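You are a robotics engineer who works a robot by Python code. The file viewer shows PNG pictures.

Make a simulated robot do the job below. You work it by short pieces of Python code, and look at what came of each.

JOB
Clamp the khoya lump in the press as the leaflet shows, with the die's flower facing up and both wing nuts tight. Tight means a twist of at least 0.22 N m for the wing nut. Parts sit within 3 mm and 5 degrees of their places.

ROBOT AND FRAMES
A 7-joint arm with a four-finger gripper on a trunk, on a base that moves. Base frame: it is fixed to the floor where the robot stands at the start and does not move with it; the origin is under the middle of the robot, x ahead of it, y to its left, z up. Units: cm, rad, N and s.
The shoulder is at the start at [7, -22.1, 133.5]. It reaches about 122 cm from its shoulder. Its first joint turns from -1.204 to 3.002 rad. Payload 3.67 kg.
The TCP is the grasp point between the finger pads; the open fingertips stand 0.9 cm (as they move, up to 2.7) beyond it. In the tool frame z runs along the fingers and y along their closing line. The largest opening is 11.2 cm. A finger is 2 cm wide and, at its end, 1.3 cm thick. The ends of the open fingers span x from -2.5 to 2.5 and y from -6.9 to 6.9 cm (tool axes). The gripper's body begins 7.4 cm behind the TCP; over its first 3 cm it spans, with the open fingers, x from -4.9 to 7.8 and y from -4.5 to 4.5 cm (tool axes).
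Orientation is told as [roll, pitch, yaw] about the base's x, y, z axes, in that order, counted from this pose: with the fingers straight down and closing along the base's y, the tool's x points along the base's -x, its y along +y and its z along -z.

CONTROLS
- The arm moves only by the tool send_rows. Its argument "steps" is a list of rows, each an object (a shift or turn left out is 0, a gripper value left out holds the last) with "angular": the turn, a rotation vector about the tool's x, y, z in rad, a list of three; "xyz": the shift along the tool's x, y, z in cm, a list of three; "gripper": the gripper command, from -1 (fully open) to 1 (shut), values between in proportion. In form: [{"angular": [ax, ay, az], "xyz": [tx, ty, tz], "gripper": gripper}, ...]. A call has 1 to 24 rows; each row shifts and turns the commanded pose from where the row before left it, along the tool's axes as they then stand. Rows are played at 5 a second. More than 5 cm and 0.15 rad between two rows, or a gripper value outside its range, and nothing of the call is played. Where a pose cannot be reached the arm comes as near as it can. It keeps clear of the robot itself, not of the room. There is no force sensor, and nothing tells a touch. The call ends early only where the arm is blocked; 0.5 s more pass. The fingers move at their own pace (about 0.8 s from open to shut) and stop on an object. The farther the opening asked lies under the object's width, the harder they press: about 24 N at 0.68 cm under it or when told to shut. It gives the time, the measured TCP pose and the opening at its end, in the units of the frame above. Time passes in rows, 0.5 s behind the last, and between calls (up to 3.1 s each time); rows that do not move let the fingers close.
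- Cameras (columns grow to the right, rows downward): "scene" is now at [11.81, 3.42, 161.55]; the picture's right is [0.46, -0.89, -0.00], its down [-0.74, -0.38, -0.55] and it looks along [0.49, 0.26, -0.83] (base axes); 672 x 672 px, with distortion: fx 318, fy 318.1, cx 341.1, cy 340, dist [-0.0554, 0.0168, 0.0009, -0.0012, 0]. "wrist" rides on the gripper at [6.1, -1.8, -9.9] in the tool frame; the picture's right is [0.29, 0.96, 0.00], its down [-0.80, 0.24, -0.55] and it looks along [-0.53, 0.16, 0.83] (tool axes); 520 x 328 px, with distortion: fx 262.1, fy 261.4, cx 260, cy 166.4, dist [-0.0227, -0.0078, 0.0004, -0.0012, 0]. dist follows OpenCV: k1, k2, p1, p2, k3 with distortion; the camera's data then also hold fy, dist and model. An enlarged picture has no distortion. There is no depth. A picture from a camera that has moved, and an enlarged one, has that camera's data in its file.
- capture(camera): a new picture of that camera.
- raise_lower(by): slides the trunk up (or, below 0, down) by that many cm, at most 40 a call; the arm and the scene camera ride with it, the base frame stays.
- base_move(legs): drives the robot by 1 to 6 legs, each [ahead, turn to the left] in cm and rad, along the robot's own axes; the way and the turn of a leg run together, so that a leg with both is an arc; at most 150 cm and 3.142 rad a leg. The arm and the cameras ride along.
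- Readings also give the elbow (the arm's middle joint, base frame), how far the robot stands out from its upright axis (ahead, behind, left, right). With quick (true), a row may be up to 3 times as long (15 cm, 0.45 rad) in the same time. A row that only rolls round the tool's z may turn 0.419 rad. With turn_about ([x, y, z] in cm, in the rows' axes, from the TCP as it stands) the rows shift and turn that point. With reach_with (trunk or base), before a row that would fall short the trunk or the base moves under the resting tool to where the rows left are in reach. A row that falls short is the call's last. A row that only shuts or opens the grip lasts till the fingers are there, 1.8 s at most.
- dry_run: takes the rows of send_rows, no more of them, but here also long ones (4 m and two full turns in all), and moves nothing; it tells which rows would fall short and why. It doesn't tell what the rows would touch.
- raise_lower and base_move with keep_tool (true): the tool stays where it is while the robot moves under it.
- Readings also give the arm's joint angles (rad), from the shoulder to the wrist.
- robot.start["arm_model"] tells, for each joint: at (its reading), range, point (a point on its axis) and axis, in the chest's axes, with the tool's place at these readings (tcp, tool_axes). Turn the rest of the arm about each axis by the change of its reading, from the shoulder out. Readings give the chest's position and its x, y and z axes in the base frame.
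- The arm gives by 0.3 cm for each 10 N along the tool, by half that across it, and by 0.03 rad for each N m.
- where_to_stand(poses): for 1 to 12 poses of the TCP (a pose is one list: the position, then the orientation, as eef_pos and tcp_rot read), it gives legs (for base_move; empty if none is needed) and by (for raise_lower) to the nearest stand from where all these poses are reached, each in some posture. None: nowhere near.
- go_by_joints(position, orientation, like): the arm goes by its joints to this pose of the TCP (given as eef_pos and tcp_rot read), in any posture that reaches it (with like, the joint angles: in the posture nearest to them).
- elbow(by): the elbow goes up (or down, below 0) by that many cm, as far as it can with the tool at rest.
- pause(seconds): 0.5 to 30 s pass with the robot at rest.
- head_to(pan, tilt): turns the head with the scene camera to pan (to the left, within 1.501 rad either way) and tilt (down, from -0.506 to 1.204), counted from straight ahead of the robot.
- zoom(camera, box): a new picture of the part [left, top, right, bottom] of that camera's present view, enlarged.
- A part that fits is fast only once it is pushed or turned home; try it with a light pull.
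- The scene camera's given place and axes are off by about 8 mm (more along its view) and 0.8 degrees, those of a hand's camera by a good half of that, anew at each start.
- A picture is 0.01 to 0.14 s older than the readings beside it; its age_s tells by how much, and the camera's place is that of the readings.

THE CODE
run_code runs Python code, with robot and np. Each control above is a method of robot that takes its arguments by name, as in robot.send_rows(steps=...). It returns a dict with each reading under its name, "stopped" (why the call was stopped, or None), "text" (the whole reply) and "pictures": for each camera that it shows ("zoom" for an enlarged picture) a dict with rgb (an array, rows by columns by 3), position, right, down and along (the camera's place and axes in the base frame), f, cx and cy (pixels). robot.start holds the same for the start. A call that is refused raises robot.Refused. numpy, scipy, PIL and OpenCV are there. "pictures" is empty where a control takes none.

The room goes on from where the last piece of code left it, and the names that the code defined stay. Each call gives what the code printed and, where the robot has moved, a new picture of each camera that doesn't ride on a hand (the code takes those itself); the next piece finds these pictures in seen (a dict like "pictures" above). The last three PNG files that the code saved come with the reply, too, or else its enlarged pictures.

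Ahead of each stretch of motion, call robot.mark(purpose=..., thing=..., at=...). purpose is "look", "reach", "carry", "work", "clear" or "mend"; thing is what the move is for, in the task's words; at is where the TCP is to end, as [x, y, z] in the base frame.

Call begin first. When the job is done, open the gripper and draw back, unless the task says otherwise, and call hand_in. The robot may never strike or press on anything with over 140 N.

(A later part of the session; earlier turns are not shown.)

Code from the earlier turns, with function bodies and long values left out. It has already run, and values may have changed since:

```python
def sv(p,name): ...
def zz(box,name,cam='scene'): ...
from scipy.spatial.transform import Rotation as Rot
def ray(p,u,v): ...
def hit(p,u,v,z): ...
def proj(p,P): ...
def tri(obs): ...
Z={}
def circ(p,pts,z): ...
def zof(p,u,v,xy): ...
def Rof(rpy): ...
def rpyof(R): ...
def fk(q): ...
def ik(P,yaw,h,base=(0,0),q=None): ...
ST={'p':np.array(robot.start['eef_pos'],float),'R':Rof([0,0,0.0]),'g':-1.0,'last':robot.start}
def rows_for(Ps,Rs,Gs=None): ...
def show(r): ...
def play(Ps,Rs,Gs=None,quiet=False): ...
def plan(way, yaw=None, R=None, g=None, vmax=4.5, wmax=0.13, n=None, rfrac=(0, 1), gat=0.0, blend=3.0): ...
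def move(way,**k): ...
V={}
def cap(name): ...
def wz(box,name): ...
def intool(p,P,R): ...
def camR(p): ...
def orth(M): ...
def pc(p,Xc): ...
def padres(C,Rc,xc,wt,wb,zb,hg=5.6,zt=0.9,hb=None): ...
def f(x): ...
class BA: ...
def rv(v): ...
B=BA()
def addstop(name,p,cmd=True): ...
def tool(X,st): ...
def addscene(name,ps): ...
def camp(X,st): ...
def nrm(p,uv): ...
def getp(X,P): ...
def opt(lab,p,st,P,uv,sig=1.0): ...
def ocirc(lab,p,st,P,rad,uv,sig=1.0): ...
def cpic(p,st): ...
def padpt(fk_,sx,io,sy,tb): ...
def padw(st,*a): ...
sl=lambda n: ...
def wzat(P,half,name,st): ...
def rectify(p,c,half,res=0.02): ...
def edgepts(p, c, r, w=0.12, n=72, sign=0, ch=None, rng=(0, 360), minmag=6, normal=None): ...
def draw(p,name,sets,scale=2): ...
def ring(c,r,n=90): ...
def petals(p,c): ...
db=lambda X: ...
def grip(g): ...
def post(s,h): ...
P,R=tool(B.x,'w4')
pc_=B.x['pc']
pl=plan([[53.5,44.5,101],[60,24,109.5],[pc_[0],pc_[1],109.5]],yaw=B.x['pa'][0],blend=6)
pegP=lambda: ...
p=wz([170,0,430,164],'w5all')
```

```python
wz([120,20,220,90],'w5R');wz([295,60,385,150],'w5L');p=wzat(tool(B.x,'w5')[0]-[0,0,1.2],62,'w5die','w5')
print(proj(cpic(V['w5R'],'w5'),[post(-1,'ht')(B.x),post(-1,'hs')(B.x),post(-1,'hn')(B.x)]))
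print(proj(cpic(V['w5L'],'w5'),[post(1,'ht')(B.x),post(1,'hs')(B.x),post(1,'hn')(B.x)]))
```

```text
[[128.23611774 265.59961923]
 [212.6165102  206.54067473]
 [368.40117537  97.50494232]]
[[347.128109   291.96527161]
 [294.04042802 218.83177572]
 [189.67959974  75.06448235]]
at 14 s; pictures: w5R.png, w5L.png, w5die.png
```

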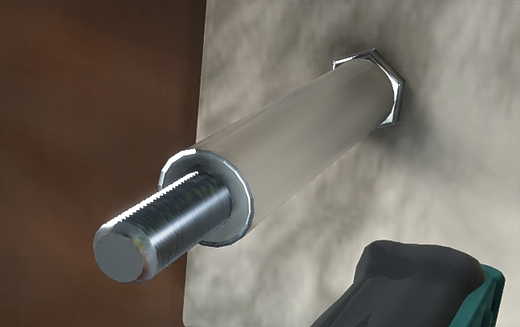

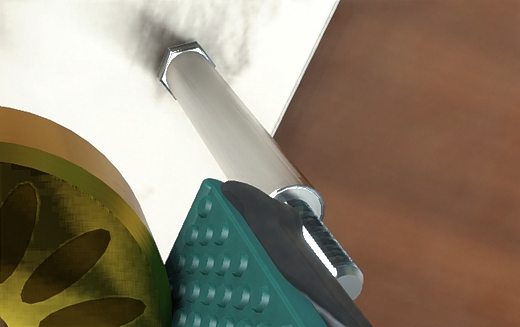

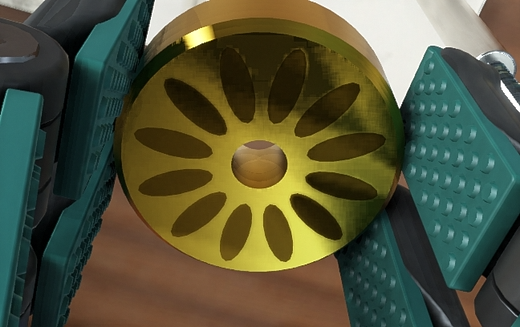

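```python
opt('tipR',V['w5R'],'w5',post(-1,'ht'),[119.5,258],1);opt('shR',V['w5R'],'w5',post(-1,'hs'),[206.5,198],1.5);opt('nR',V['w5R'],'w5',post(-1,'hn'),[365,92],3)
opt('tipL',V['w5L'],'w5',post(1,'ht'),[346,285],3);opt('nL',V['w5L'],'w5',post(1,'hn'),[189,70],3)
opt('peg',V['w5peg'],'w5',post(0,'hp'),[256,160.5],0.8);opt('pegb',V['w5peg'],'w5',post(0,0),[256,149.5],1.5)
B.add('NL',[58.5,5]);opt('NL',V['w5all'],'w5',sl('NL'),[411,50],1.5);opt('NL',Z['pegs1'],'s1',sl('NL'),[122,539],2.5)
B.solve();B.p('wc','wr','sc','sr','die','slabz','pc','pa','ph','hs','ht','hp','hn','dw5')
def held(p,uv,zt):
    q=cpic(p,'T');return hit(q,*uv,zt)
dieT=held(V['w5die'],(259.5,164.5),1.2);print('die in tool',dieT)
def rel(st,Pw):
    P,R=tool(B.x,st);return R.T@(Pw-P)
print('peg in tool',rel('w5',pegP()),tool(B.x,'w5')[0]-ST['p'],Rot.from_matrix(tool(B.x,'w5')[1]@ST['R'].T).as_rotvec())
def off(st): return tool(B.x,st)[0]-ST['p']
t=np.r_[B.x['pc'],102.5]-off('w5')*[1,1,0]
r=move([t],vmax=2.5)
cap('w6');addstop('w6',V['w6'])
p=wzat(pegP(),35,'w6peg','w6');print(proj(cpic(p,'w6'),[pegP(),post(0,0)(B.x)]))
p=wzat(post(-1,'hn')(B.x),35,'w6R','w6');print(proj(cpic(p,'w6'),[post(-1,'hn')(B.x)]))
```

```text
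cost 75.7 it 5
  big pad1 [-0.2 -2.7]
wc [ 5.889 -1.878 -9.208] +- [0.04  0.021 0.111]
wr [-0.0054  0.0043 -0.0014] +- [0.001 0.002 0.001]
sc [-0.131  0.746 -1.122] +- [0.224 0.245 0.176]
sr [ 0.0005 -0.0128 -0.0051] +- [0.003 0.002 0.002]
die [53.536 44.524 88.475] +- [0.05  0.06  0.131]
slabz [88.627] +- [0.159]
pc [70.037  0.119] +- [0.059 0.059]
pa [0.639] +- [0.002]
ph [7.187] +- [0.025]
hs [11.605] +- [0.074]
ht [14.969] +- [0.079]
hp [1.246] +- [0.074]
hn [0.429] +- [0.093]
dw5 [ 0.012  0.051  0.007  0.     0.    -0.   ] +- [0.052 0.055 0.063 0.001 0.001 0.001]
die in tool [-0.00801623  0.00618287  1.2       ]
peg in tool [ 0.25902475 -0.08887434 19.80878606] [0.15496675 0.17588057 0.18192461] [-0.00084672 -0.00059714 -0.00147718]
t 16.6 pos [70.01, -0.08, 102.58] rot [-0.002, 0.001, 0.637] gap 4.92 stopped None q [2.529, 1.114, 0.201, 2.175, 1.641, 0.993, -2.344]
   cmd [ 6.988e+01 -6.000e-02  1.025e+02] [0.    0.    0.639] err [ 0.13 -0.02  0.08] [-0.002 -0.    -0.002]
[[259.45083801 164.5810235 ]
 [259.074932   145.42196787]]
[[262.53093331 165.81567653]]
at 17 s; pictures: scene, w6.png, w6peg.png, w6R.png
```

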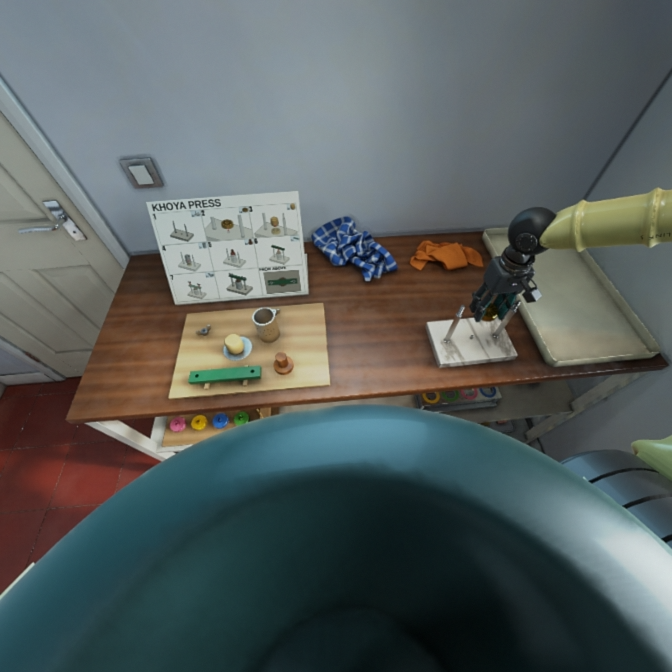

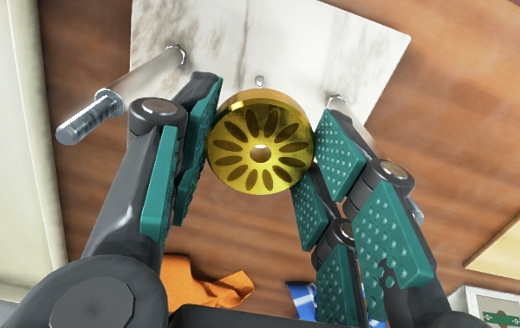

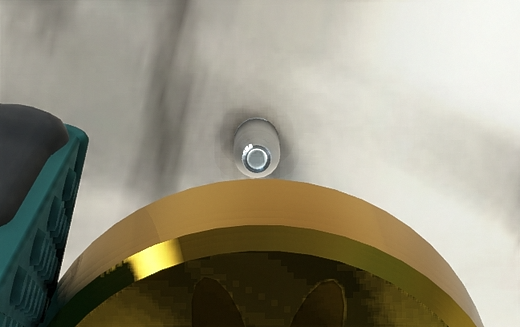

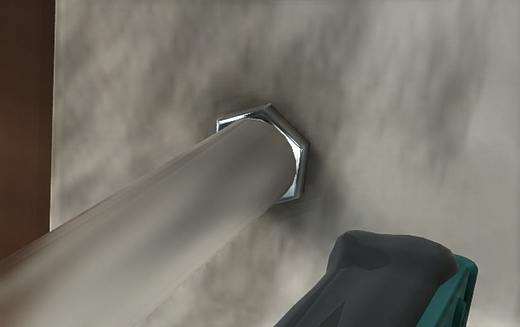

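```python
wz([45,75,145,155],'w6T');wz([325,15,425,115],'w6C')
Z['g6']=zz([440,270,540,360],'a.png')
print(proj(cpic(V['w6T'],'w6'),[post(-1,'ht')(B.x),post(-1,'hs')(B.x)]))
print(proj(cpic(V['w6C'],'w6'),[sl('NL')(B.x)]))
P,R=tool(B.x,'w6');print(proj(cpic(Z['g6'],'s1'),[P+R@dieT,pegP()]))
```

```text
[[154.54150532 264.25803536]
 [333.77956904 128.38104638]]
[[378.73394625  76.117999  ]]
[[322.08859594 302.36777473]
 [214.96358927 472.3532181 ]]
at 17 s; pictures: w6T.png, w6C.png, a.png
```

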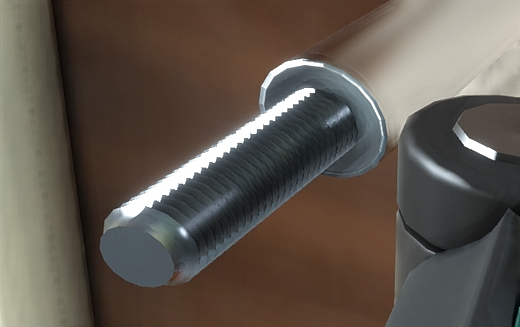

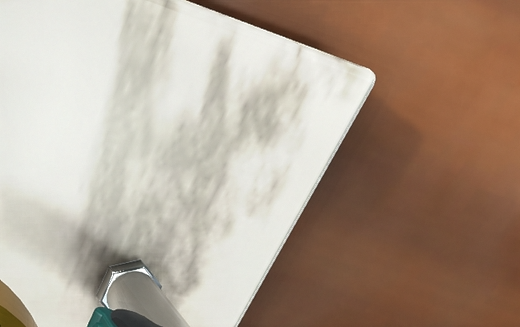

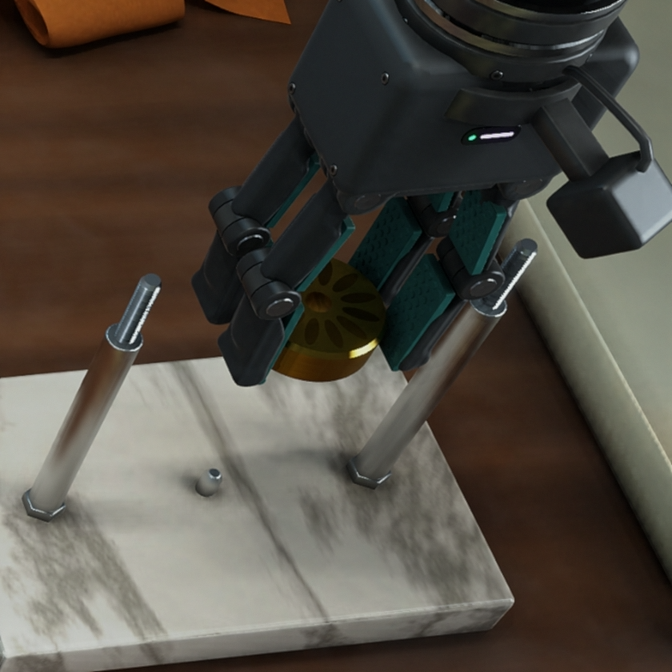

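```python
opt('tipR',V['w6T'],'w6',post(-1,'ht'),[136.5,256.5],1.5);opt('shR',V['w6T'],'w6',post(-1,'hs'),[324,118],2.5)
opt('peg',V['w6peg'],'w6',post(0,'hp'),[256.5,158.5],0.8);opt('pegb',V['w6peg'],'w6',post(0,0),[256.5,140.5],1.5)
opt('NL',V['w6C'],'w6',sl('NL'),[377,72],2)
B.add('hx1',[73,-5,88.6]);B.add('hx2',[73,-5,88.6])
opt('hx',V['w6R'],'w6','hx1',[269,104],1);opt('hx',V['w5R'],'w5','hx1',[374,49],1);opt('hx',V['w6R'],'w6','hx2',[310,146],1);opt('hx',V['w5R'],'w5','hx2',[405,84],1)
B.add('dieT',dieT)
def inw(st,n):
    def P(X):
        p,R=tool(X,st);return p+R@getp(X,n)
    return P
opt('dieT',V['w5die'],'T','dieT',[259.5,164.5],1);opt('dieT',Z['g6'],'s1',inw('w6','dieT'),[318,301],1.5)
B.obs.append(('dieTz',lambda X:(inw('w4','dieT')(X)-X['die'])/0.03))
opt('peg',Z['g6'],'s1',post(0,'hp'),[214.5,472.5],1)
B.solve();B.p('wc','wr','sc','sr','dieT','slabz','pc','pa','ph','hs','ht','hp','hx1','hx2','dw6')
print('peg in tool',rel('w6',pegP()),off('w6'),Rot.from_matrix(tool(B.x,'w6')[1]@ST['R'].T).as_rotvec())
P,R=tool(B.x,'w6');dw=P+R@B.x['dieT'];print('die top',dw,'delta',B.x['pc']-dw[:2])
dz=B.x['slabz'][0]+B.x['hp'][0]+0.35-(dw[2]-1.58)
t=ST['p']+np.r_[B.x['pc']-dw[:2],dz];print(t)
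r=move([t],vmax=2.5)
cap('w7');addstop('w7',V['w7'])
p=wzat(post(-1,'hn')(B.x),35,'w7R','w7');print(proj(cpic(p,'w7'),[B.x['hx1'],B.x['hx2']]))
Z['g7']=zz([445,305,505,365],'a.png')
P,R=tool(B.x,'w7');print(proj(cpic(Z['g7'],'s1'),[P+R@B.x['dieT'],pegP()]))
```

```text
cost 81.0 it 5
  big pad1 [-0.2 -2.8]
wc [ 5.887 -1.876 -9.207] +- [0.039 0.02  0.11 ]
wr [-0.0053  0.0046 -0.0012] +- [0.001 0.002 0.001]
sc [-0.123  0.692 -1.207] +- [0.208 0.23  0.163]
sr [-0.0002 -0.0127 -0.0048] +- [0.003 0.002 0.002]
dieT [-0.021  0.01   1.224] +- [0.052 0.022 0.126]
slabz [88.625] +- [0.144]
pc [70.029  0.078] +- [0.051 0.05 ]
pa [0.639] +- [0.002]
ph [7.193] +- [0.022]
hs [11.613] +- [0.066]
ht [15.006] +- [0.068]
hp [1.231] +- [0.058]
hx1 [73.621 -6.23  88.617] +- [0.141 0.065 0.463]
hx2 [73.618 -5.301 88.357] +- [0.142 0.06  0.474]
dw6 [ 0.016  0.082 -0.036  0.    -0.     0.   ] +- [0.044 0.044 0.051 0.001 0.001 0.001]
peg in tool [-0.04817381  0.02350056 12.71396412] [0.11238557 0.10284338 0.069554  ] [-0.00123322 -0.00079216 -0.00086351]
die top [7.00057820e+01 6.47734173e-02 1.01345102e+02] delta [0.02308591 0.01278151]
[ 6.99048177e+01 -4.44008185e-02  9.29404622e+01]
t 18.3 pos [70.07, -0.07, 92.98] rot [-0.002, 0.001, 0.637] gap 4.92 stopped None q [2.283, 1.059, 0.239, 2.117, 1.515, 0.826, -2.26]
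   cmd [ 6.990e+01 -4.000e-02  9.294e+01] [0.    0.    0.639] err [ 0.17 -0.03  0.04] [-0.002 -0.    -0.002]
[[280.15630517  78.4857125 ]
 [355.34141762 138.64837731]]
[[335.24100676 301.60755275]
 [306.4739042  342.36318139]]
at 18 s; pictures: scene, w7.png, w7R.png, a.png
```

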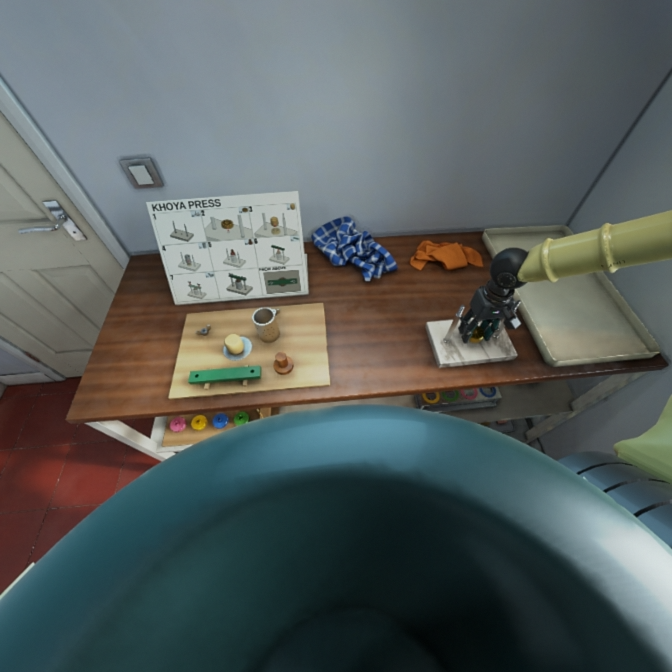

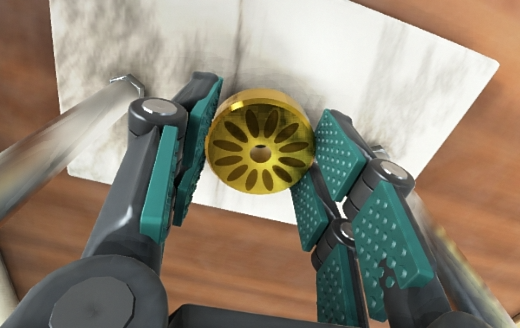

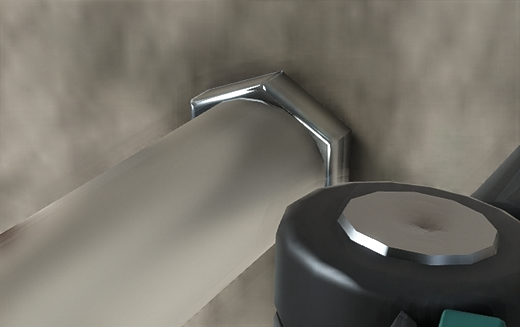

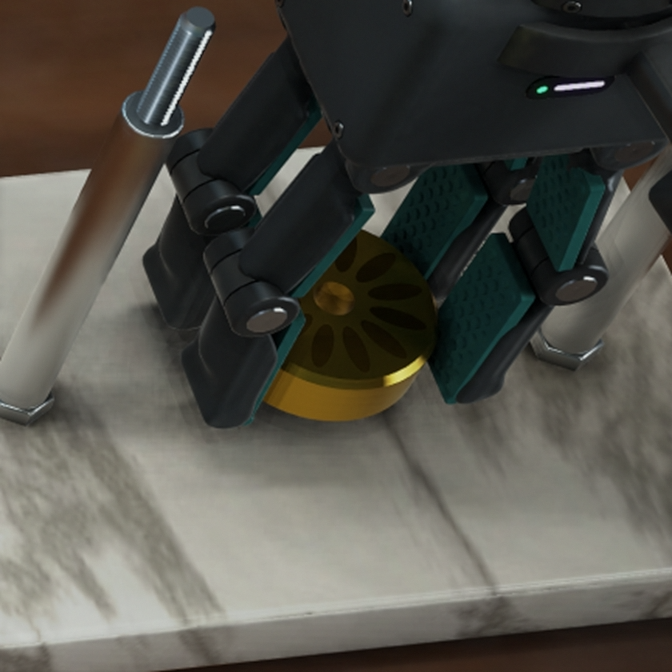

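```python
opt('hx',V['w7R'],'w7','hx1',[282,70],1.5);opt('hx',V['w7R'],'w7','hx2',[352,132],1.5);opt('NL',V['w7'],'w7',sl('NL'),[500.5,63],1)
opt('dieT',Z['g7'],'s1',inw('w7','dieT'),[333,298],1.5)
B.obs.append(('hxz',lambda X:np.array([X['hx1'][2]-X['slabz'][0],X['hx2'][2]-X['slabz'][0]])/0.05))
B.solve();B.p('wc','wr','dieT','slabz','pc','dw7')
P,R=tool(B.x,'w7');dw=P+R@B.x['dieT'];print('die top',dw,'delta',B.x['pc']-dw[:2],off('w7'))
dz=B.x['slabz'][0]-0.05-(dw[2]-1.58)
t=ST['p']+np.r_[B.x['pc']-dw[:2],dz];print(t)
r=move([[t[0],t[1],ST['p'][2]-0.2],t],vmax=0.5,blend=0.1)
cap('w8');addstop('w8',V['w8']);p=wzat(tool(B.x,'w8')[0]-[0,0,1.2],62,'w8die','w8')
Z['g8']=zz([445,305,505,365],'a.png')
P,R=tool(B.x,'w8');print(proj(cpic(Z['g8'],'s1'),[P+R@B.x['dieT'],np.r_[B.x['pc'],B.x['slabz']+1.58]]))
```

```text
cost 84.7 it 5
  big pad1 [-0.2 -2.8]
wc [ 5.889 -1.873 -9.213] +- [0.039 0.02  0.11 ]
wr [-0.0051  0.0047 -0.001 ] +- [0.001 0.002 0.001]
dieT [-0.04   0.018  1.261] +- [0.047 0.02  0.12 ]
slabz [88.539] +- [0.134]
pc [7.0031e+01 5.9000e-02] +- [0.046 0.046]
dw7 [ 0.019  0.038  0.058 -0.    -0.     0.   ] +- [0.041 0.039 0.051 0.001 0.001 0.001]
die top [7.00254035e+01 5.12381973e-02 9.17694211e+01] delta [0.00535671 0.00746822] [0.09793113 0.05878498 0.09004244]
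[ 6.99101744e+01 -3.69325989e-02  9.12403548e+01]
t 19.7 pos [69.94, 0.04, 91.26] rot [-0.001, -0.001, 0.637] gap 4.92 stopped None q [2.239, 1.047, 0.248, 2.105, 1.492, 0.798, -2.241]
   cmd [ 6.991e+01 -4.000e-02  9.124e+01] [0.    0.    0.639] err [0.03 0.08 0.02] [-0.    -0.001 -0.002]
[[308.44722285 340.12674236]
 [310.71028115 335.14665875]]
at 20 s; pictures: scene, w8.png, w8die.png, a.png
```

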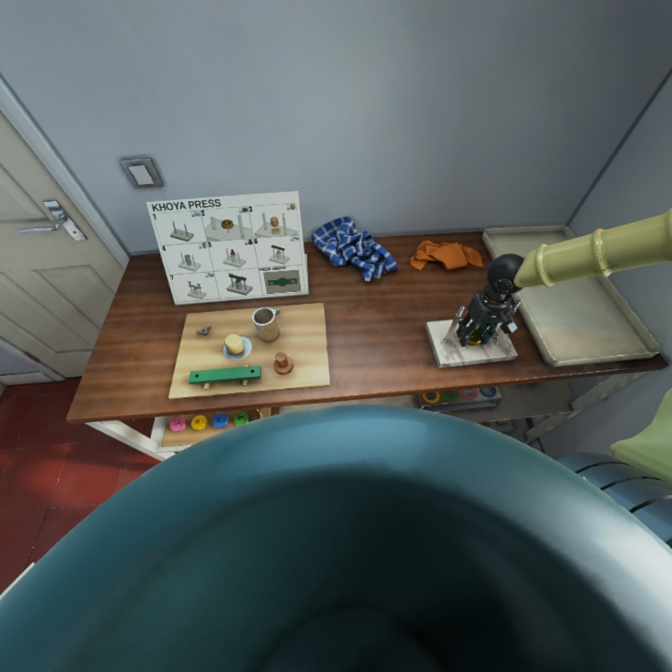

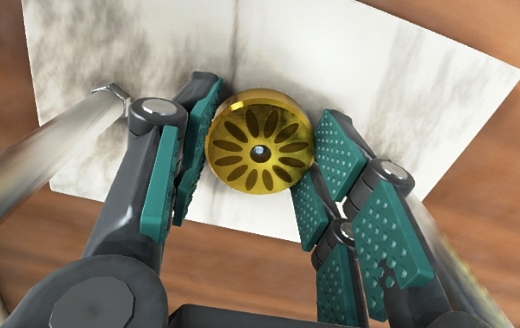

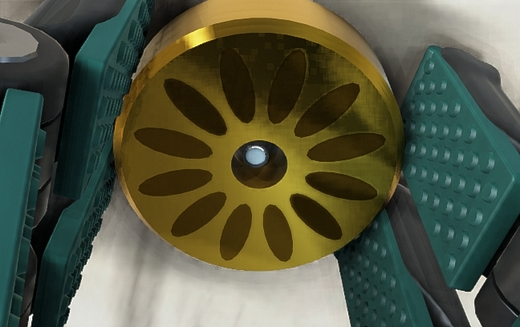

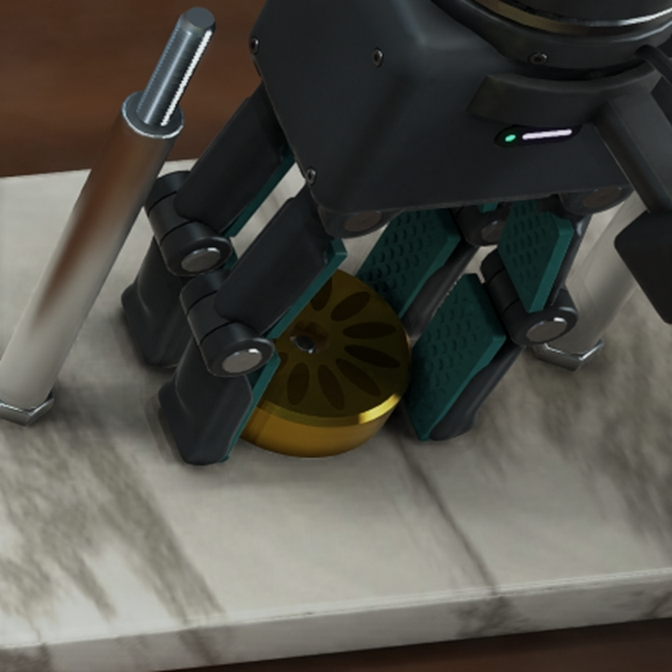

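```python
Z['lump']=zz([213,323,263,373],'a.png');Z['pl']=zz([258,338,308,388],'b.png');Z['bar']=zz([182,345,268,405],'c.png')
ZB=B.x['die'][2]-B.x['dieh'][0];print(ZB)
```

```text
86.85782186220564
at 20 s; pictures: a.png, b.png, c.png
```

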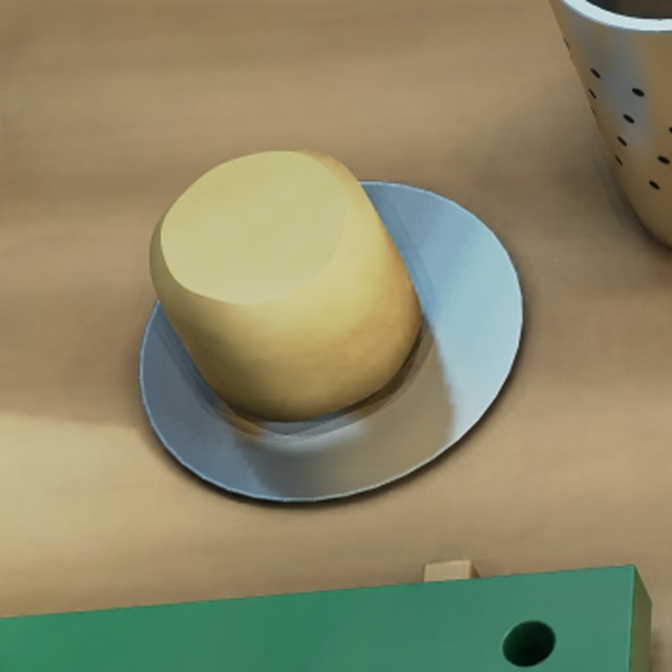

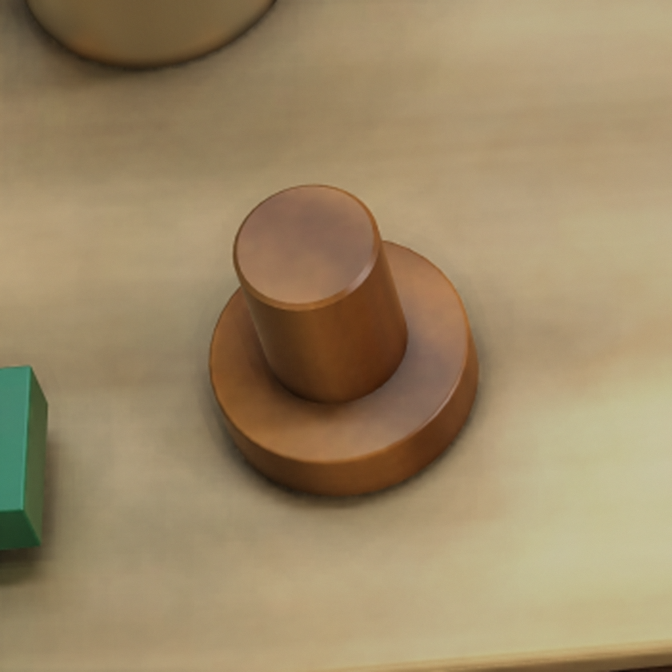

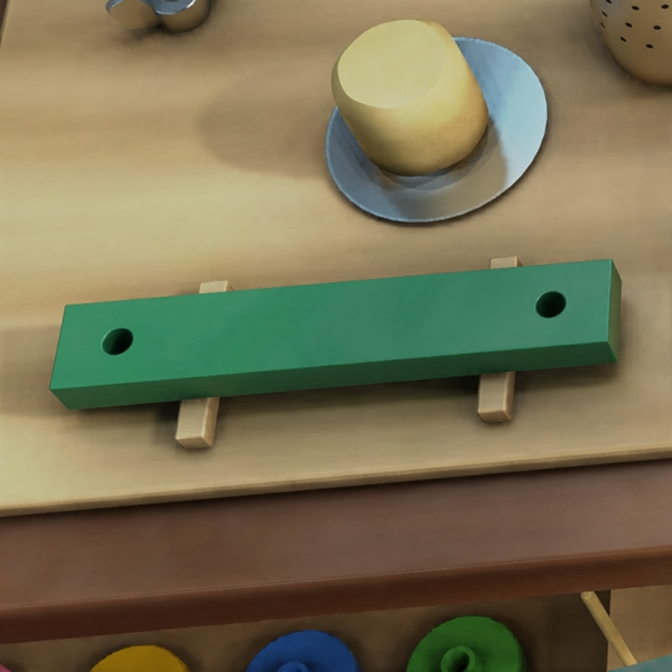

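```python
q=cpic(Z['lump'],'s1')
c,r_,e=circ(q,[(225,398),(290,421),(360,400),(410,360)],ZB+0.8);print('lump bottom',c,r_,e,zof(q,254,227,c))
for z in(ZB+4,ZB+4.5,ZB+5): print(z,circ(q,[(161,237),(190,182),(275,151),(330,175),(320,275),(250,303),(190,288)],z))
print('saucer',circ(q,[(140,365),(180,460),(300,501),(440,462),(522,315),(480,220),(380,182)],ZB+0.8))
def gcmd(w): return float(np.clip(1-2*w/11.2,-1,1))
robot.mark(purpose='clear',thing='die',at=[69.9,0,109])
r=grip(gcmd(6.6))
lump=np.r_[c,ZB+4.5]
a=ST['p']
pl=plan([[a[0],a[1],109.5],[c[0]+4,c[1]-8,106],[c[0],c[1],99.5]],yaw=0.15,rfrac=(0.3,0.95),blend=3.5,vmax=4.9)
print(len(pl[0]))
for P in pl[0][:9]: print(P.round(1))
```

```text
lump bottom [35.25913165 55.90263949] 2.3937480655428485 0.030831096411937115 (np.float64(91.37063688819038), np.float64(0.13892041205163488))
90.85782186220564 (array([35.34033587, 56.30976101]), np.float64(1.8756475473832708), np.float64(0.04508255589254083))
91.35782186220564 (array([35.15860659, 55.9589455 ]), np.float64(1.862481700380119), np.float64(0.04476610516374298))
91.85782186220564 (array([34.97687731, 55.60812998]), np.float64(1.8493158533790177), np.float64(0.044449654434942754))
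saucer (array([35.1489678 , 55.23764824]), np.float64(3.96361755933422), np.float64(0.04912025751209041))
t 20.3 pos [69.82, -0.03, 91.23] rot [-0.001, -0.001, 0.637] gap 6.6 stopped None q [2.236, 1.045, 0.248, 2.105, 1.491, 0.794, -2.239]
   cmd [ 6.991e+01 -4.000e-02  9.124e+01] [0.    0.    0.639] err [-0.09  0.01 -0.01] [-0.    -0.001 -0.002]
20
[69.9 -0.  93.1]
[69.9 -0.  96.9]
[ 69.9  -0.  101.6]
[ 69.9  -0.  106.3]
[ 68.3   2.4 109.3]
[ 65.8   6.4 109. ]
[ 63.3  10.3 108.7]
[ 60.7  14.3 108.5]
[ 58.2  18.3 108.2]
at 20 s; pictures: scene
```

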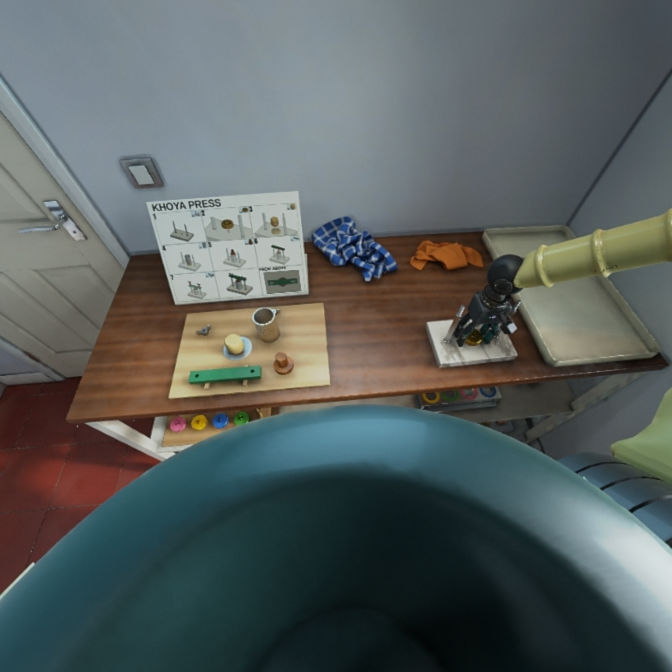

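```python
cap('w9');addstop('w9',V['w9']);p=wzat(tool(B.x,'w9')[0]-[0,0,1.2],62,'w9die','w9')
robot.mark(purpose='reach',thing='khoya lump',at=[35.2,55.9,90.5])
print(robot.dry_run(steps=rows_for(*pl))['text'])
r=play(*pl)
cap('w10');addstop('w10',V['w10']);p=wzat(lump,55,'w10l','w10');print(proj(cpic(p,'w10'),[lump]))
Z['dieset']=zz([447,313,497,363],'a.png')
```

```text
every row is in reach
t 25.2 pos [35.35, 56.01, 99.72] rot [0.002, 0.003, 0.151] gap 6.6 stopped None q [2.004, -0.108, 0.857, 1.693, 2.046, 0.829, -1.178]
   cmd [35.26 55.9  99.5 ] [0.   0.   0.15] err [0.09 0.11 0.22] [0.002 0.003 0.001]
[[259.32389798 164.95615791]]
at 25 s; pictures: scene, w10.png, w10l.png, a.png
```

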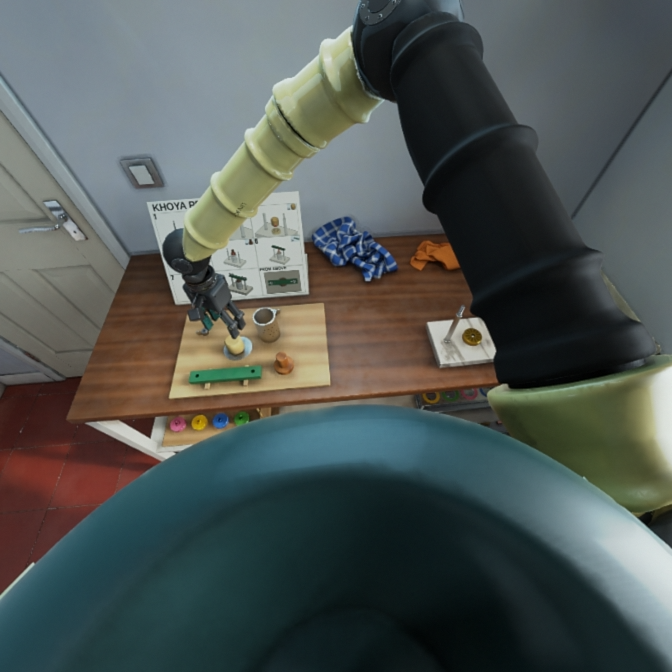

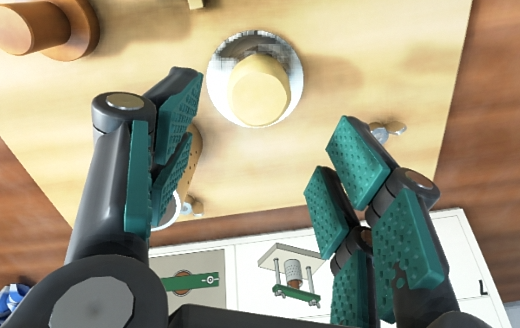

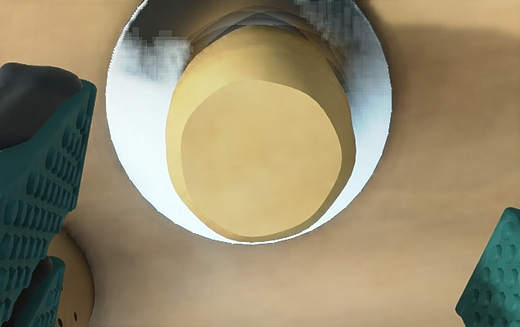

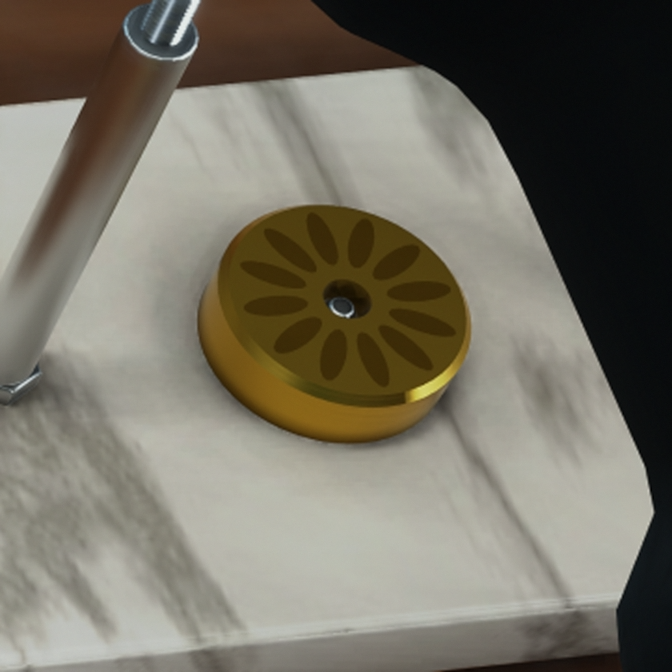

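```python
wz([0,0,110,70],'w10p');wz([355,105,420,155],'w10nA');wz([160,185,225,230],'w10nB')
B.add('lump',lump);B.add('lumpr',[1.87])
ocirc('lump',Z['lump'],'s1','lump','lumpr',[(161,237),(190,182),(275,151),(330,175),(320,275),(250,303),(190,288)],3)
ocirc('lump',V['w10l'],'w10','lump','lumpr',[(180,160),(195,110),(245,80),(305,92),(342,150),(325,205),(252,237),(200,212)],3)
B.add('dieS',[70,0,90.1]);opt('dieS',Z['dieset'],'s1','dieS',[347,299.5],1.5);opt('peg',Z['dieset'],'s1',post(0,'hp'),[341,306.5],1.5)
B.obs.append(('dieSz',lambda X:(X['dieS'][2:]-X['slabz']-X['dieh'])/0.02))
B.solve();B.p('wc','wr','lump','lumpr','dw10','dieS','pc','dieh')
print(rel('w10',B.x['lump']),off('w10'))
q=cpic(V['w10l'],'w10');z=B.x['lump'][2]-1.0
print(circ(q,[(165,150),(356,148),(178,205),(335,205),(252,243)],z))
```

```text
cost 90.9 it 5
  big pad1 [-0.2 -2.8]
wc [ 5.888 -1.872 -9.215] +- [0.039 0.02  0.11 ]
wr [-0.0051  0.0049 -0.0009] +- [0.001 0.001 0.001]
lump [35.123 55.864 91.506] +- [0.082 0.096 0.203]
lumpr [1.866] +- [0.021]
dw10 [-0.016 -0.008 -0.013 -0.     0.    -0.   ] +- [0.054 0.067 0.067 0.001 0.001 0.001]
dieS [6.9935e+01 2.2000e-02 9.0117e+01] +- [0.091 0.056 0.149]
pc [7.003e+01 5.900e-02] +- [0.046 0.046]
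dieh [1.58] +- [0.061]
[ 0.13665733 -0.09165534  8.1266248 ] [-0.00289314  0.06655389  0.13241022]
(array([35.31472189, 55.91862314]), np.float64(2.326261437992673), np.float64(0.04361724251208756))
at 25 s; pictures: w10p.png, w10nA.png, w10nB.png
```

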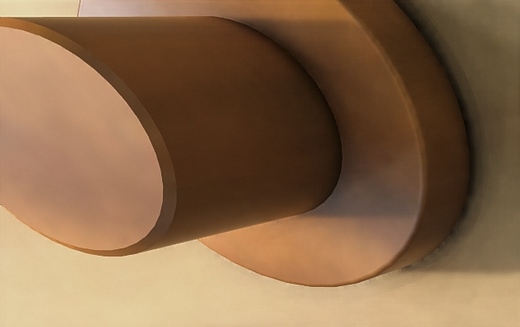

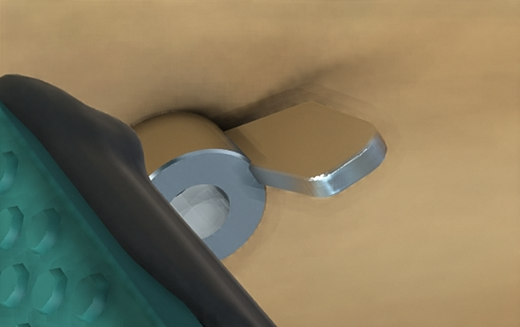

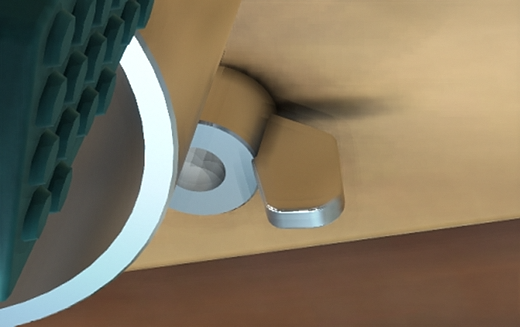

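```python
t=np.array([35.2,55.85,91.15])
r=move([t],vmax=2.5)
cap('w11');addstop('w11',V['w11']);p=wzat(B.x['lump'],85,'w11l','w11')
r=grip(gcmd(4.2))
r=play([ST['p']],[ST['R']])
cap('w12');addstop('w12',V['w12']);p=wzat(B.x['lump'],85,'w12l','w12')
```

```text
t 26.9 pos [35.27, 55.97, 91.16] rot [0.002, 0.003, 0.151] gap 6.6 stopped None q [1.904, -0.169, 0.768, 1.637, 1.99, 0.74, -1.15]
   cmd [35.2  55.85 91.15] [0.   0.   0.15] err [0.07 0.12 0.01] [0.002 0.003 0.001]
t 27.6 pos [35.44, 55.93, 91.08] rot [0.0, 0.003, 0.151] gap 4.54 stopped None q [1.906, -0.168, 0.77, 1.639, 1.991, 0.74, -1.152]
   cmd [35.2  55.85 91.15] [0.   0.   0.15] err [ 0.24  0.08 -0.07] [-0.     0.003  0.001]
t 27.9 pos [35.45, 55.93, 91.08] rot [0.002, 0.003, 0.15] gap 4.54 stopped None q [1.906, -0.168, 0.77, 1.637, 1.991, 0.74, -1.152]
   cmd [35.2  55.85 91.15] [0.   0.   0.15] err [ 0.25  0.08 -0.07] [ 0.002  0.003 -0.   ]
at 28 s; pictures: scene, w11l.png, w12.png, w12l.png
```

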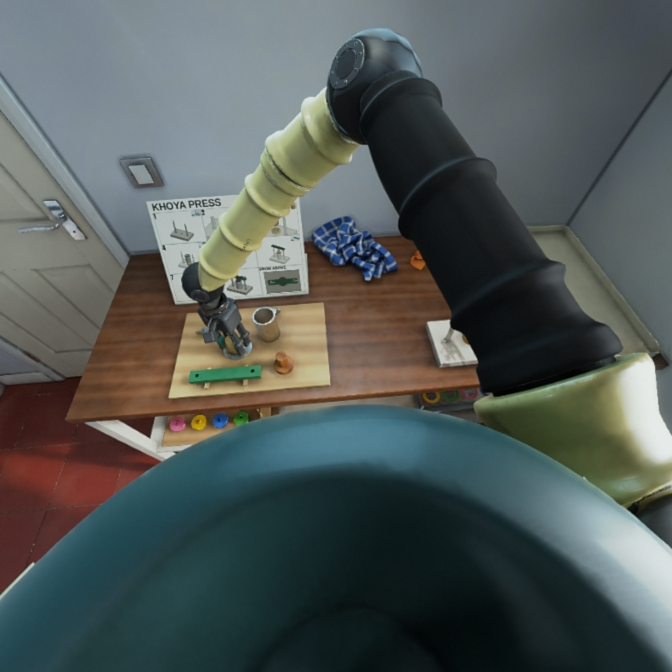

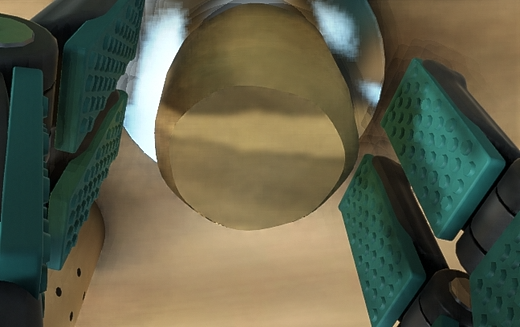

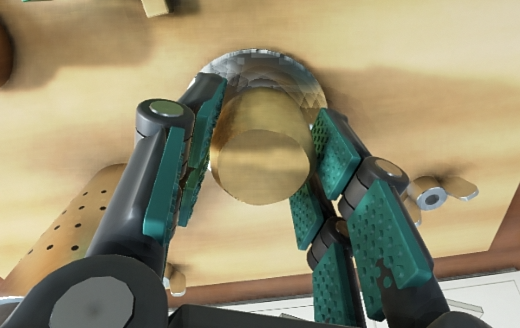

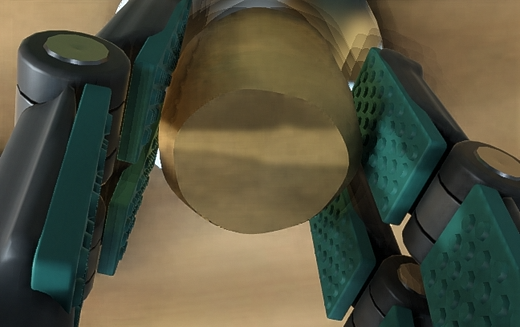

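```python
wz([400,160,490,222],'w12nA')
ocirc('lump',V['w11l'],'w11','lump','lumpr',[(170,155),(190,108),(247,85),(310,100),(345,150),(325,203),(255,229),(195,210)],4)
B.solve();B.p('lump','lumpr');print(rel('w11',B.x['lump']))
q=cpic(V['w12l'],'T');lz=rel('w11',B.x['lump'])[2];print(circ(q,[(174,160),(194,111),(250,88),(314,103),(349,153),(330,206),(259,233),(199,214)],lz))
robot.mark(purpose='carry',thing='khoya lump',at=[70,0,94.2])
a=ST['p'];PA=B.x['pa'][0]
pl=plan([[a[0],a[1],103],[58,22,110.5],[69.9,-0.03,110.5],[69.9,-0.03,103]],yaw=PA,rfrac=(0.15,0.7),blend=4,vmax=4.9)
print(len(pl[0]));print(np.array(pl[0]).round(1))
print(robot.dry_run(steps=rows_for(*pl))['text'])
```

```text
cost 91.6 it 5
  big pad1 [-0.2 -2.8]
lump [35.112 55.831 91.557] +- [0.074 0.071 0.17 ]
lumpr [1.863] +- [0.02]
[ 0.15649411 -0.06102277 -0.44211712]
(array([0.20884214, 0.04028404]), np.float64(1.872377142701666), np.float64(0.020972109945403543))
19
[[ 35.2  55.8  93.1]
 [ 35.2  55.8  97. ]
 [ 35.6  55.3 101.8]
 [ 38.   51.8 103.9]
 [ 40.7  47.8 104.8]
 [ 43.3  43.8 105.7]
 [ 46.   39.8 106.6]
 [ 48.7  35.8 107.4]
 [ 51.4  31.8 108.3]
 [ 54.1  27.8 109.2]
 [ 56.8  23.8 110.1]
 [ 59.3  19.6 110.5]
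 [ 61.6  15.3 110.5]
 [ 63.9  11.  110.5]
 [ 66.3   6.7 110.5]
 [ 68.6   2.4 110.4]
 [ 69.9  -0.  107.2]
 [ 69.9  -0.  104.3]
 [ 69.9  -0.  103. ]]
every row is in reach
at 28 s; pictures: scene, w12nA.png
```

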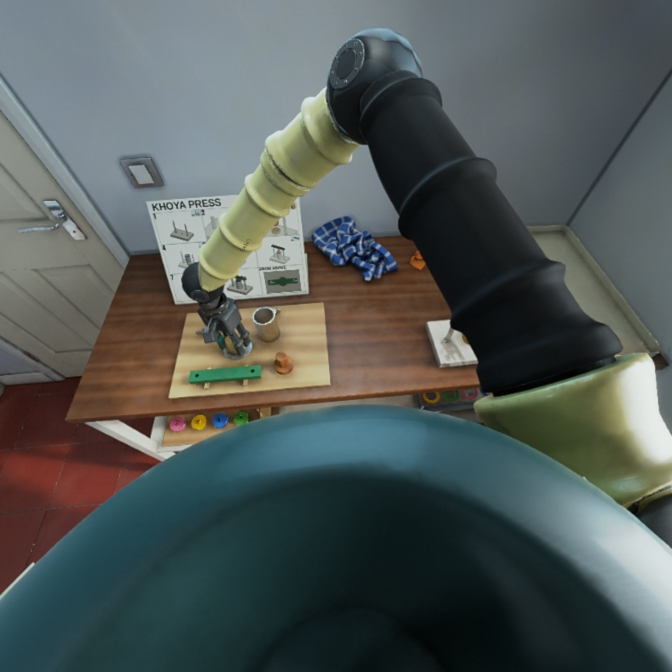

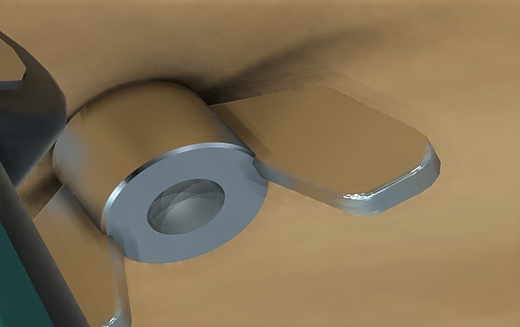

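```python
pl=plan([[a[0],a[1],103],[58,22,110.5],[69.9,-0.03,110.5],[69.9,-0.03,96.0]],yaw=PA,rfrac=(0.15,0.62),blend=3,vmax=4.6)
print(len(pl[0]));print(np.array(pl[0][-8:]).round(1))
r=play(*pl)
cap('w13');addstop('w13',V['w13'])
p=wzat(tool(B.x,'w13')[0]-[0,0,1.5],85,'w13l','w13')
Z['g13']=zz([447,300,507,360],'a.png')
```

```text
22
[[ 6.370e+01  1.140e+01  1.105e+02]
 [ 6.590e+01  7.400e+00  1.105e+02]
 [ 6.810e+01  3.400e+00  1.105e+02]
 [ 6.980e+01  1.000e-01  1.087e+02]
 [ 6.990e+01 -0.000e+00  1.042e+02]
 [ 6.990e+01 -0.000e+00  9.990e+01]
 [ 6.990e+01 -0.000e+00  9.720e+01]
 [ 6.990e+01 -0.000e+00  9.600e+01]]
t 32.8 pos [69.64, -0.04, 95.84] rot [0.0, -0.001, 0.634] gap 4.54 stopped None q [2.337, 1.115, 0.267, 2.142, 1.531, 0.915, -2.283]
   cmd [ 6.99e+01 -3.00e-02  9.60e+01] [0.    0.    0.638] err [-0.26 -0.01 -0.16] [ 0.001 -0.001 -0.004]
at 33 s; pictures: scene, w13.png, w13l.png, a.png
```

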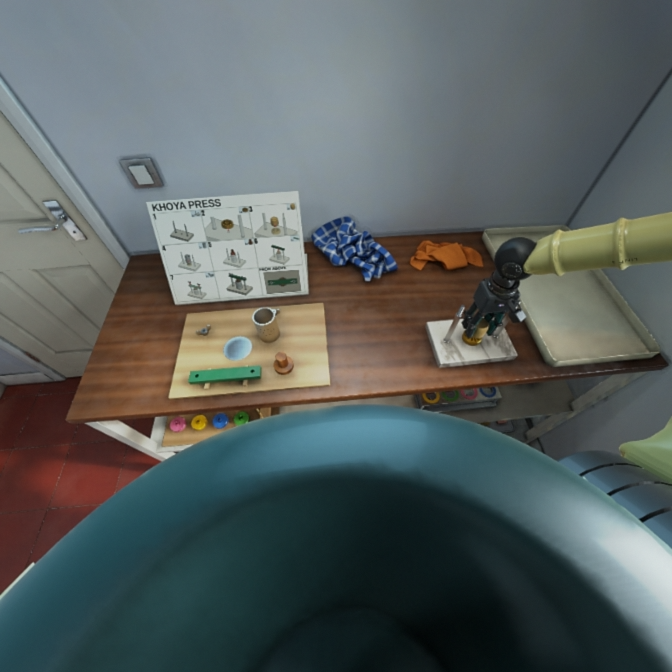

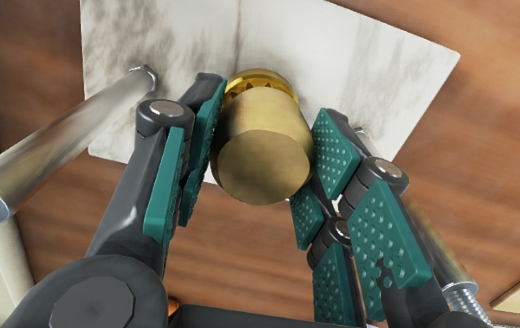

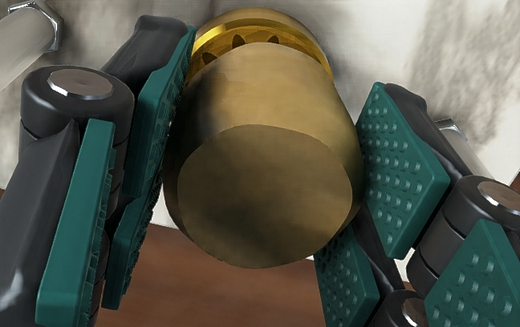

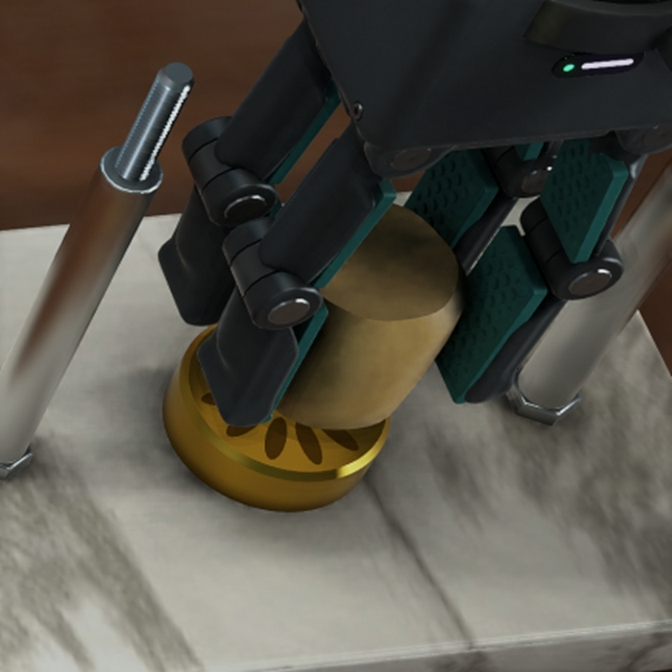

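```python
p=wzat(post(-1,'hn')(B.x),30,'w13R','w13');print(proj(cpic(p,'w13'),[B.x['hx1'],B.x['hx2']]))
p=wzat(sl('NL')(B.x),30,'w13C','w13');print(proj(cpic(p,'w13'),[sl('NL')(B.x)]))
q=cpic(V['w13l'],'T');print(circ(q,[(177,195),(198,146),(255,124),(318,140),(352,190),(333,242),(262,269),(202,249)],lz))
P,R=tool(B.x,'w13');c=P+R@[0.1,0.02,lz]
draw(Z['g13'],'a.png',[proj(cpic(Z['g13'],'s1'),ring(c,1.87)),proj(cpic(Z['g13'],'s1'),ring(c-[0,0,4.4],1.87)),proj(cpic(Z['g13'],'s1'),ring(c-[0,0,3.6],2.3)),proj(cpic(Z['g13'],'s1'),ring(B.x['dieS']-[0,0,1.58],2.56))],scale=1.5)
```

```text
[[279.68329471  78.86743527]
 [347.27556039 141.84565251]]
[[251.28999018 168.70762445]]
(array([0.17180522, 0.03609975]), np.float64(1.8735276685919855), np.float64(0.020473037051726338))
at 33 s; pictures: w13R.png, w13C.png, a.png
```

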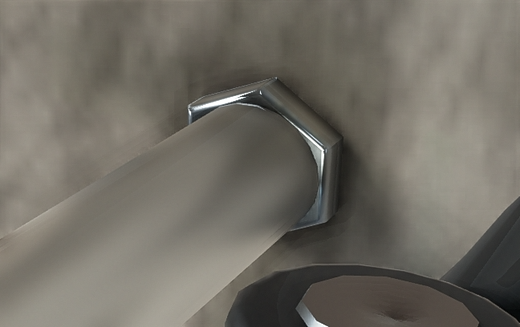

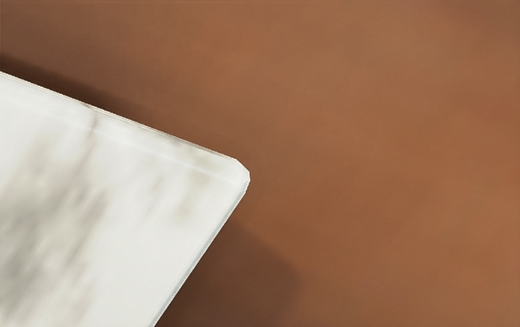

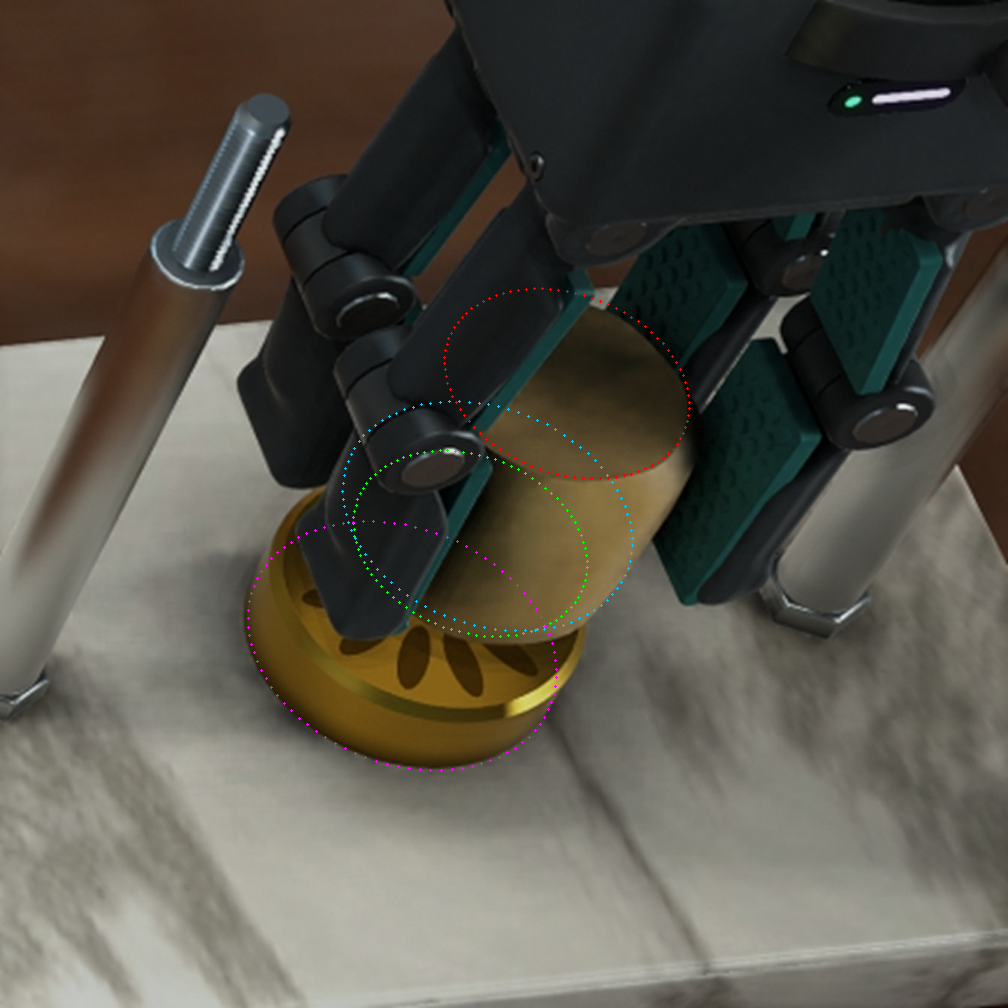

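```python
opt('hx',V['w13R'],'w13','hx1',[275,77],1.5);opt('hx',V['w13R'],'w13','hx2',[343,140],1.5);opt('NL',V['w13C'],'w13',sl('NL'),[251,170],4)
B.solve();B.p('dw13','dieS','pc')
P,R=tool(B.x,'w13');c=P+R@[0.1,0.02,lz];tgt=(B.x['dieS'][:2]+B.x['pc'])/2
d=np.r_[tgt-c[:2],B.x['dieS'][2]-0.05-(c[2]-4.45)];print(c,d)
t=ST['p']+d
r=move([[t[0],t[1],t[2]+0.8],t],vmax=0.6,blend=0.3)
cap('w14');addstop('w14',V['w14'])
p=wzat(tool(B.x,'w14')[0]-[0,0,1.5],85,'w14l','w14')
Z['g14']=zz([447,300,507,360],'a.png')
```

```text
cost 92.4 it 5
  big pad1 [-0.2 -2.8]
dw13 [-0.013  0.031 -0.019  0.    -0.     0.   ] +- [0.037 0.035 0.048 0.001 0.001 0.001]
dieS [6.9937e+01 1.5000e-02 9.0121e+01] +- [0.09  0.054 0.146]
pc [7.0033e+01 5.2000e-02] +- [0.043 0.043]
[ 6.96342792e+01 -1.23964927e-02  9.63383755e+01] [ 0.35065962  0.04609275 -1.81778173]
t 33.9 pos [70.21, -0.14, 94.1] rot [0.002, 0.001, 0.634] gap 4.54 stopped None q [2.292, 1.103, 0.274, 2.119, 1.52, 0.883, -2.283]
   cmd [7.025e+01 2.000e-02 9.418e+01] [0.    0.    0.638] err [-0.04 -0.16 -0.08] [ 0.001  0.002 -0.004]
at 34 s; pictures: scene, w14.png, w14l.png, a.png
```

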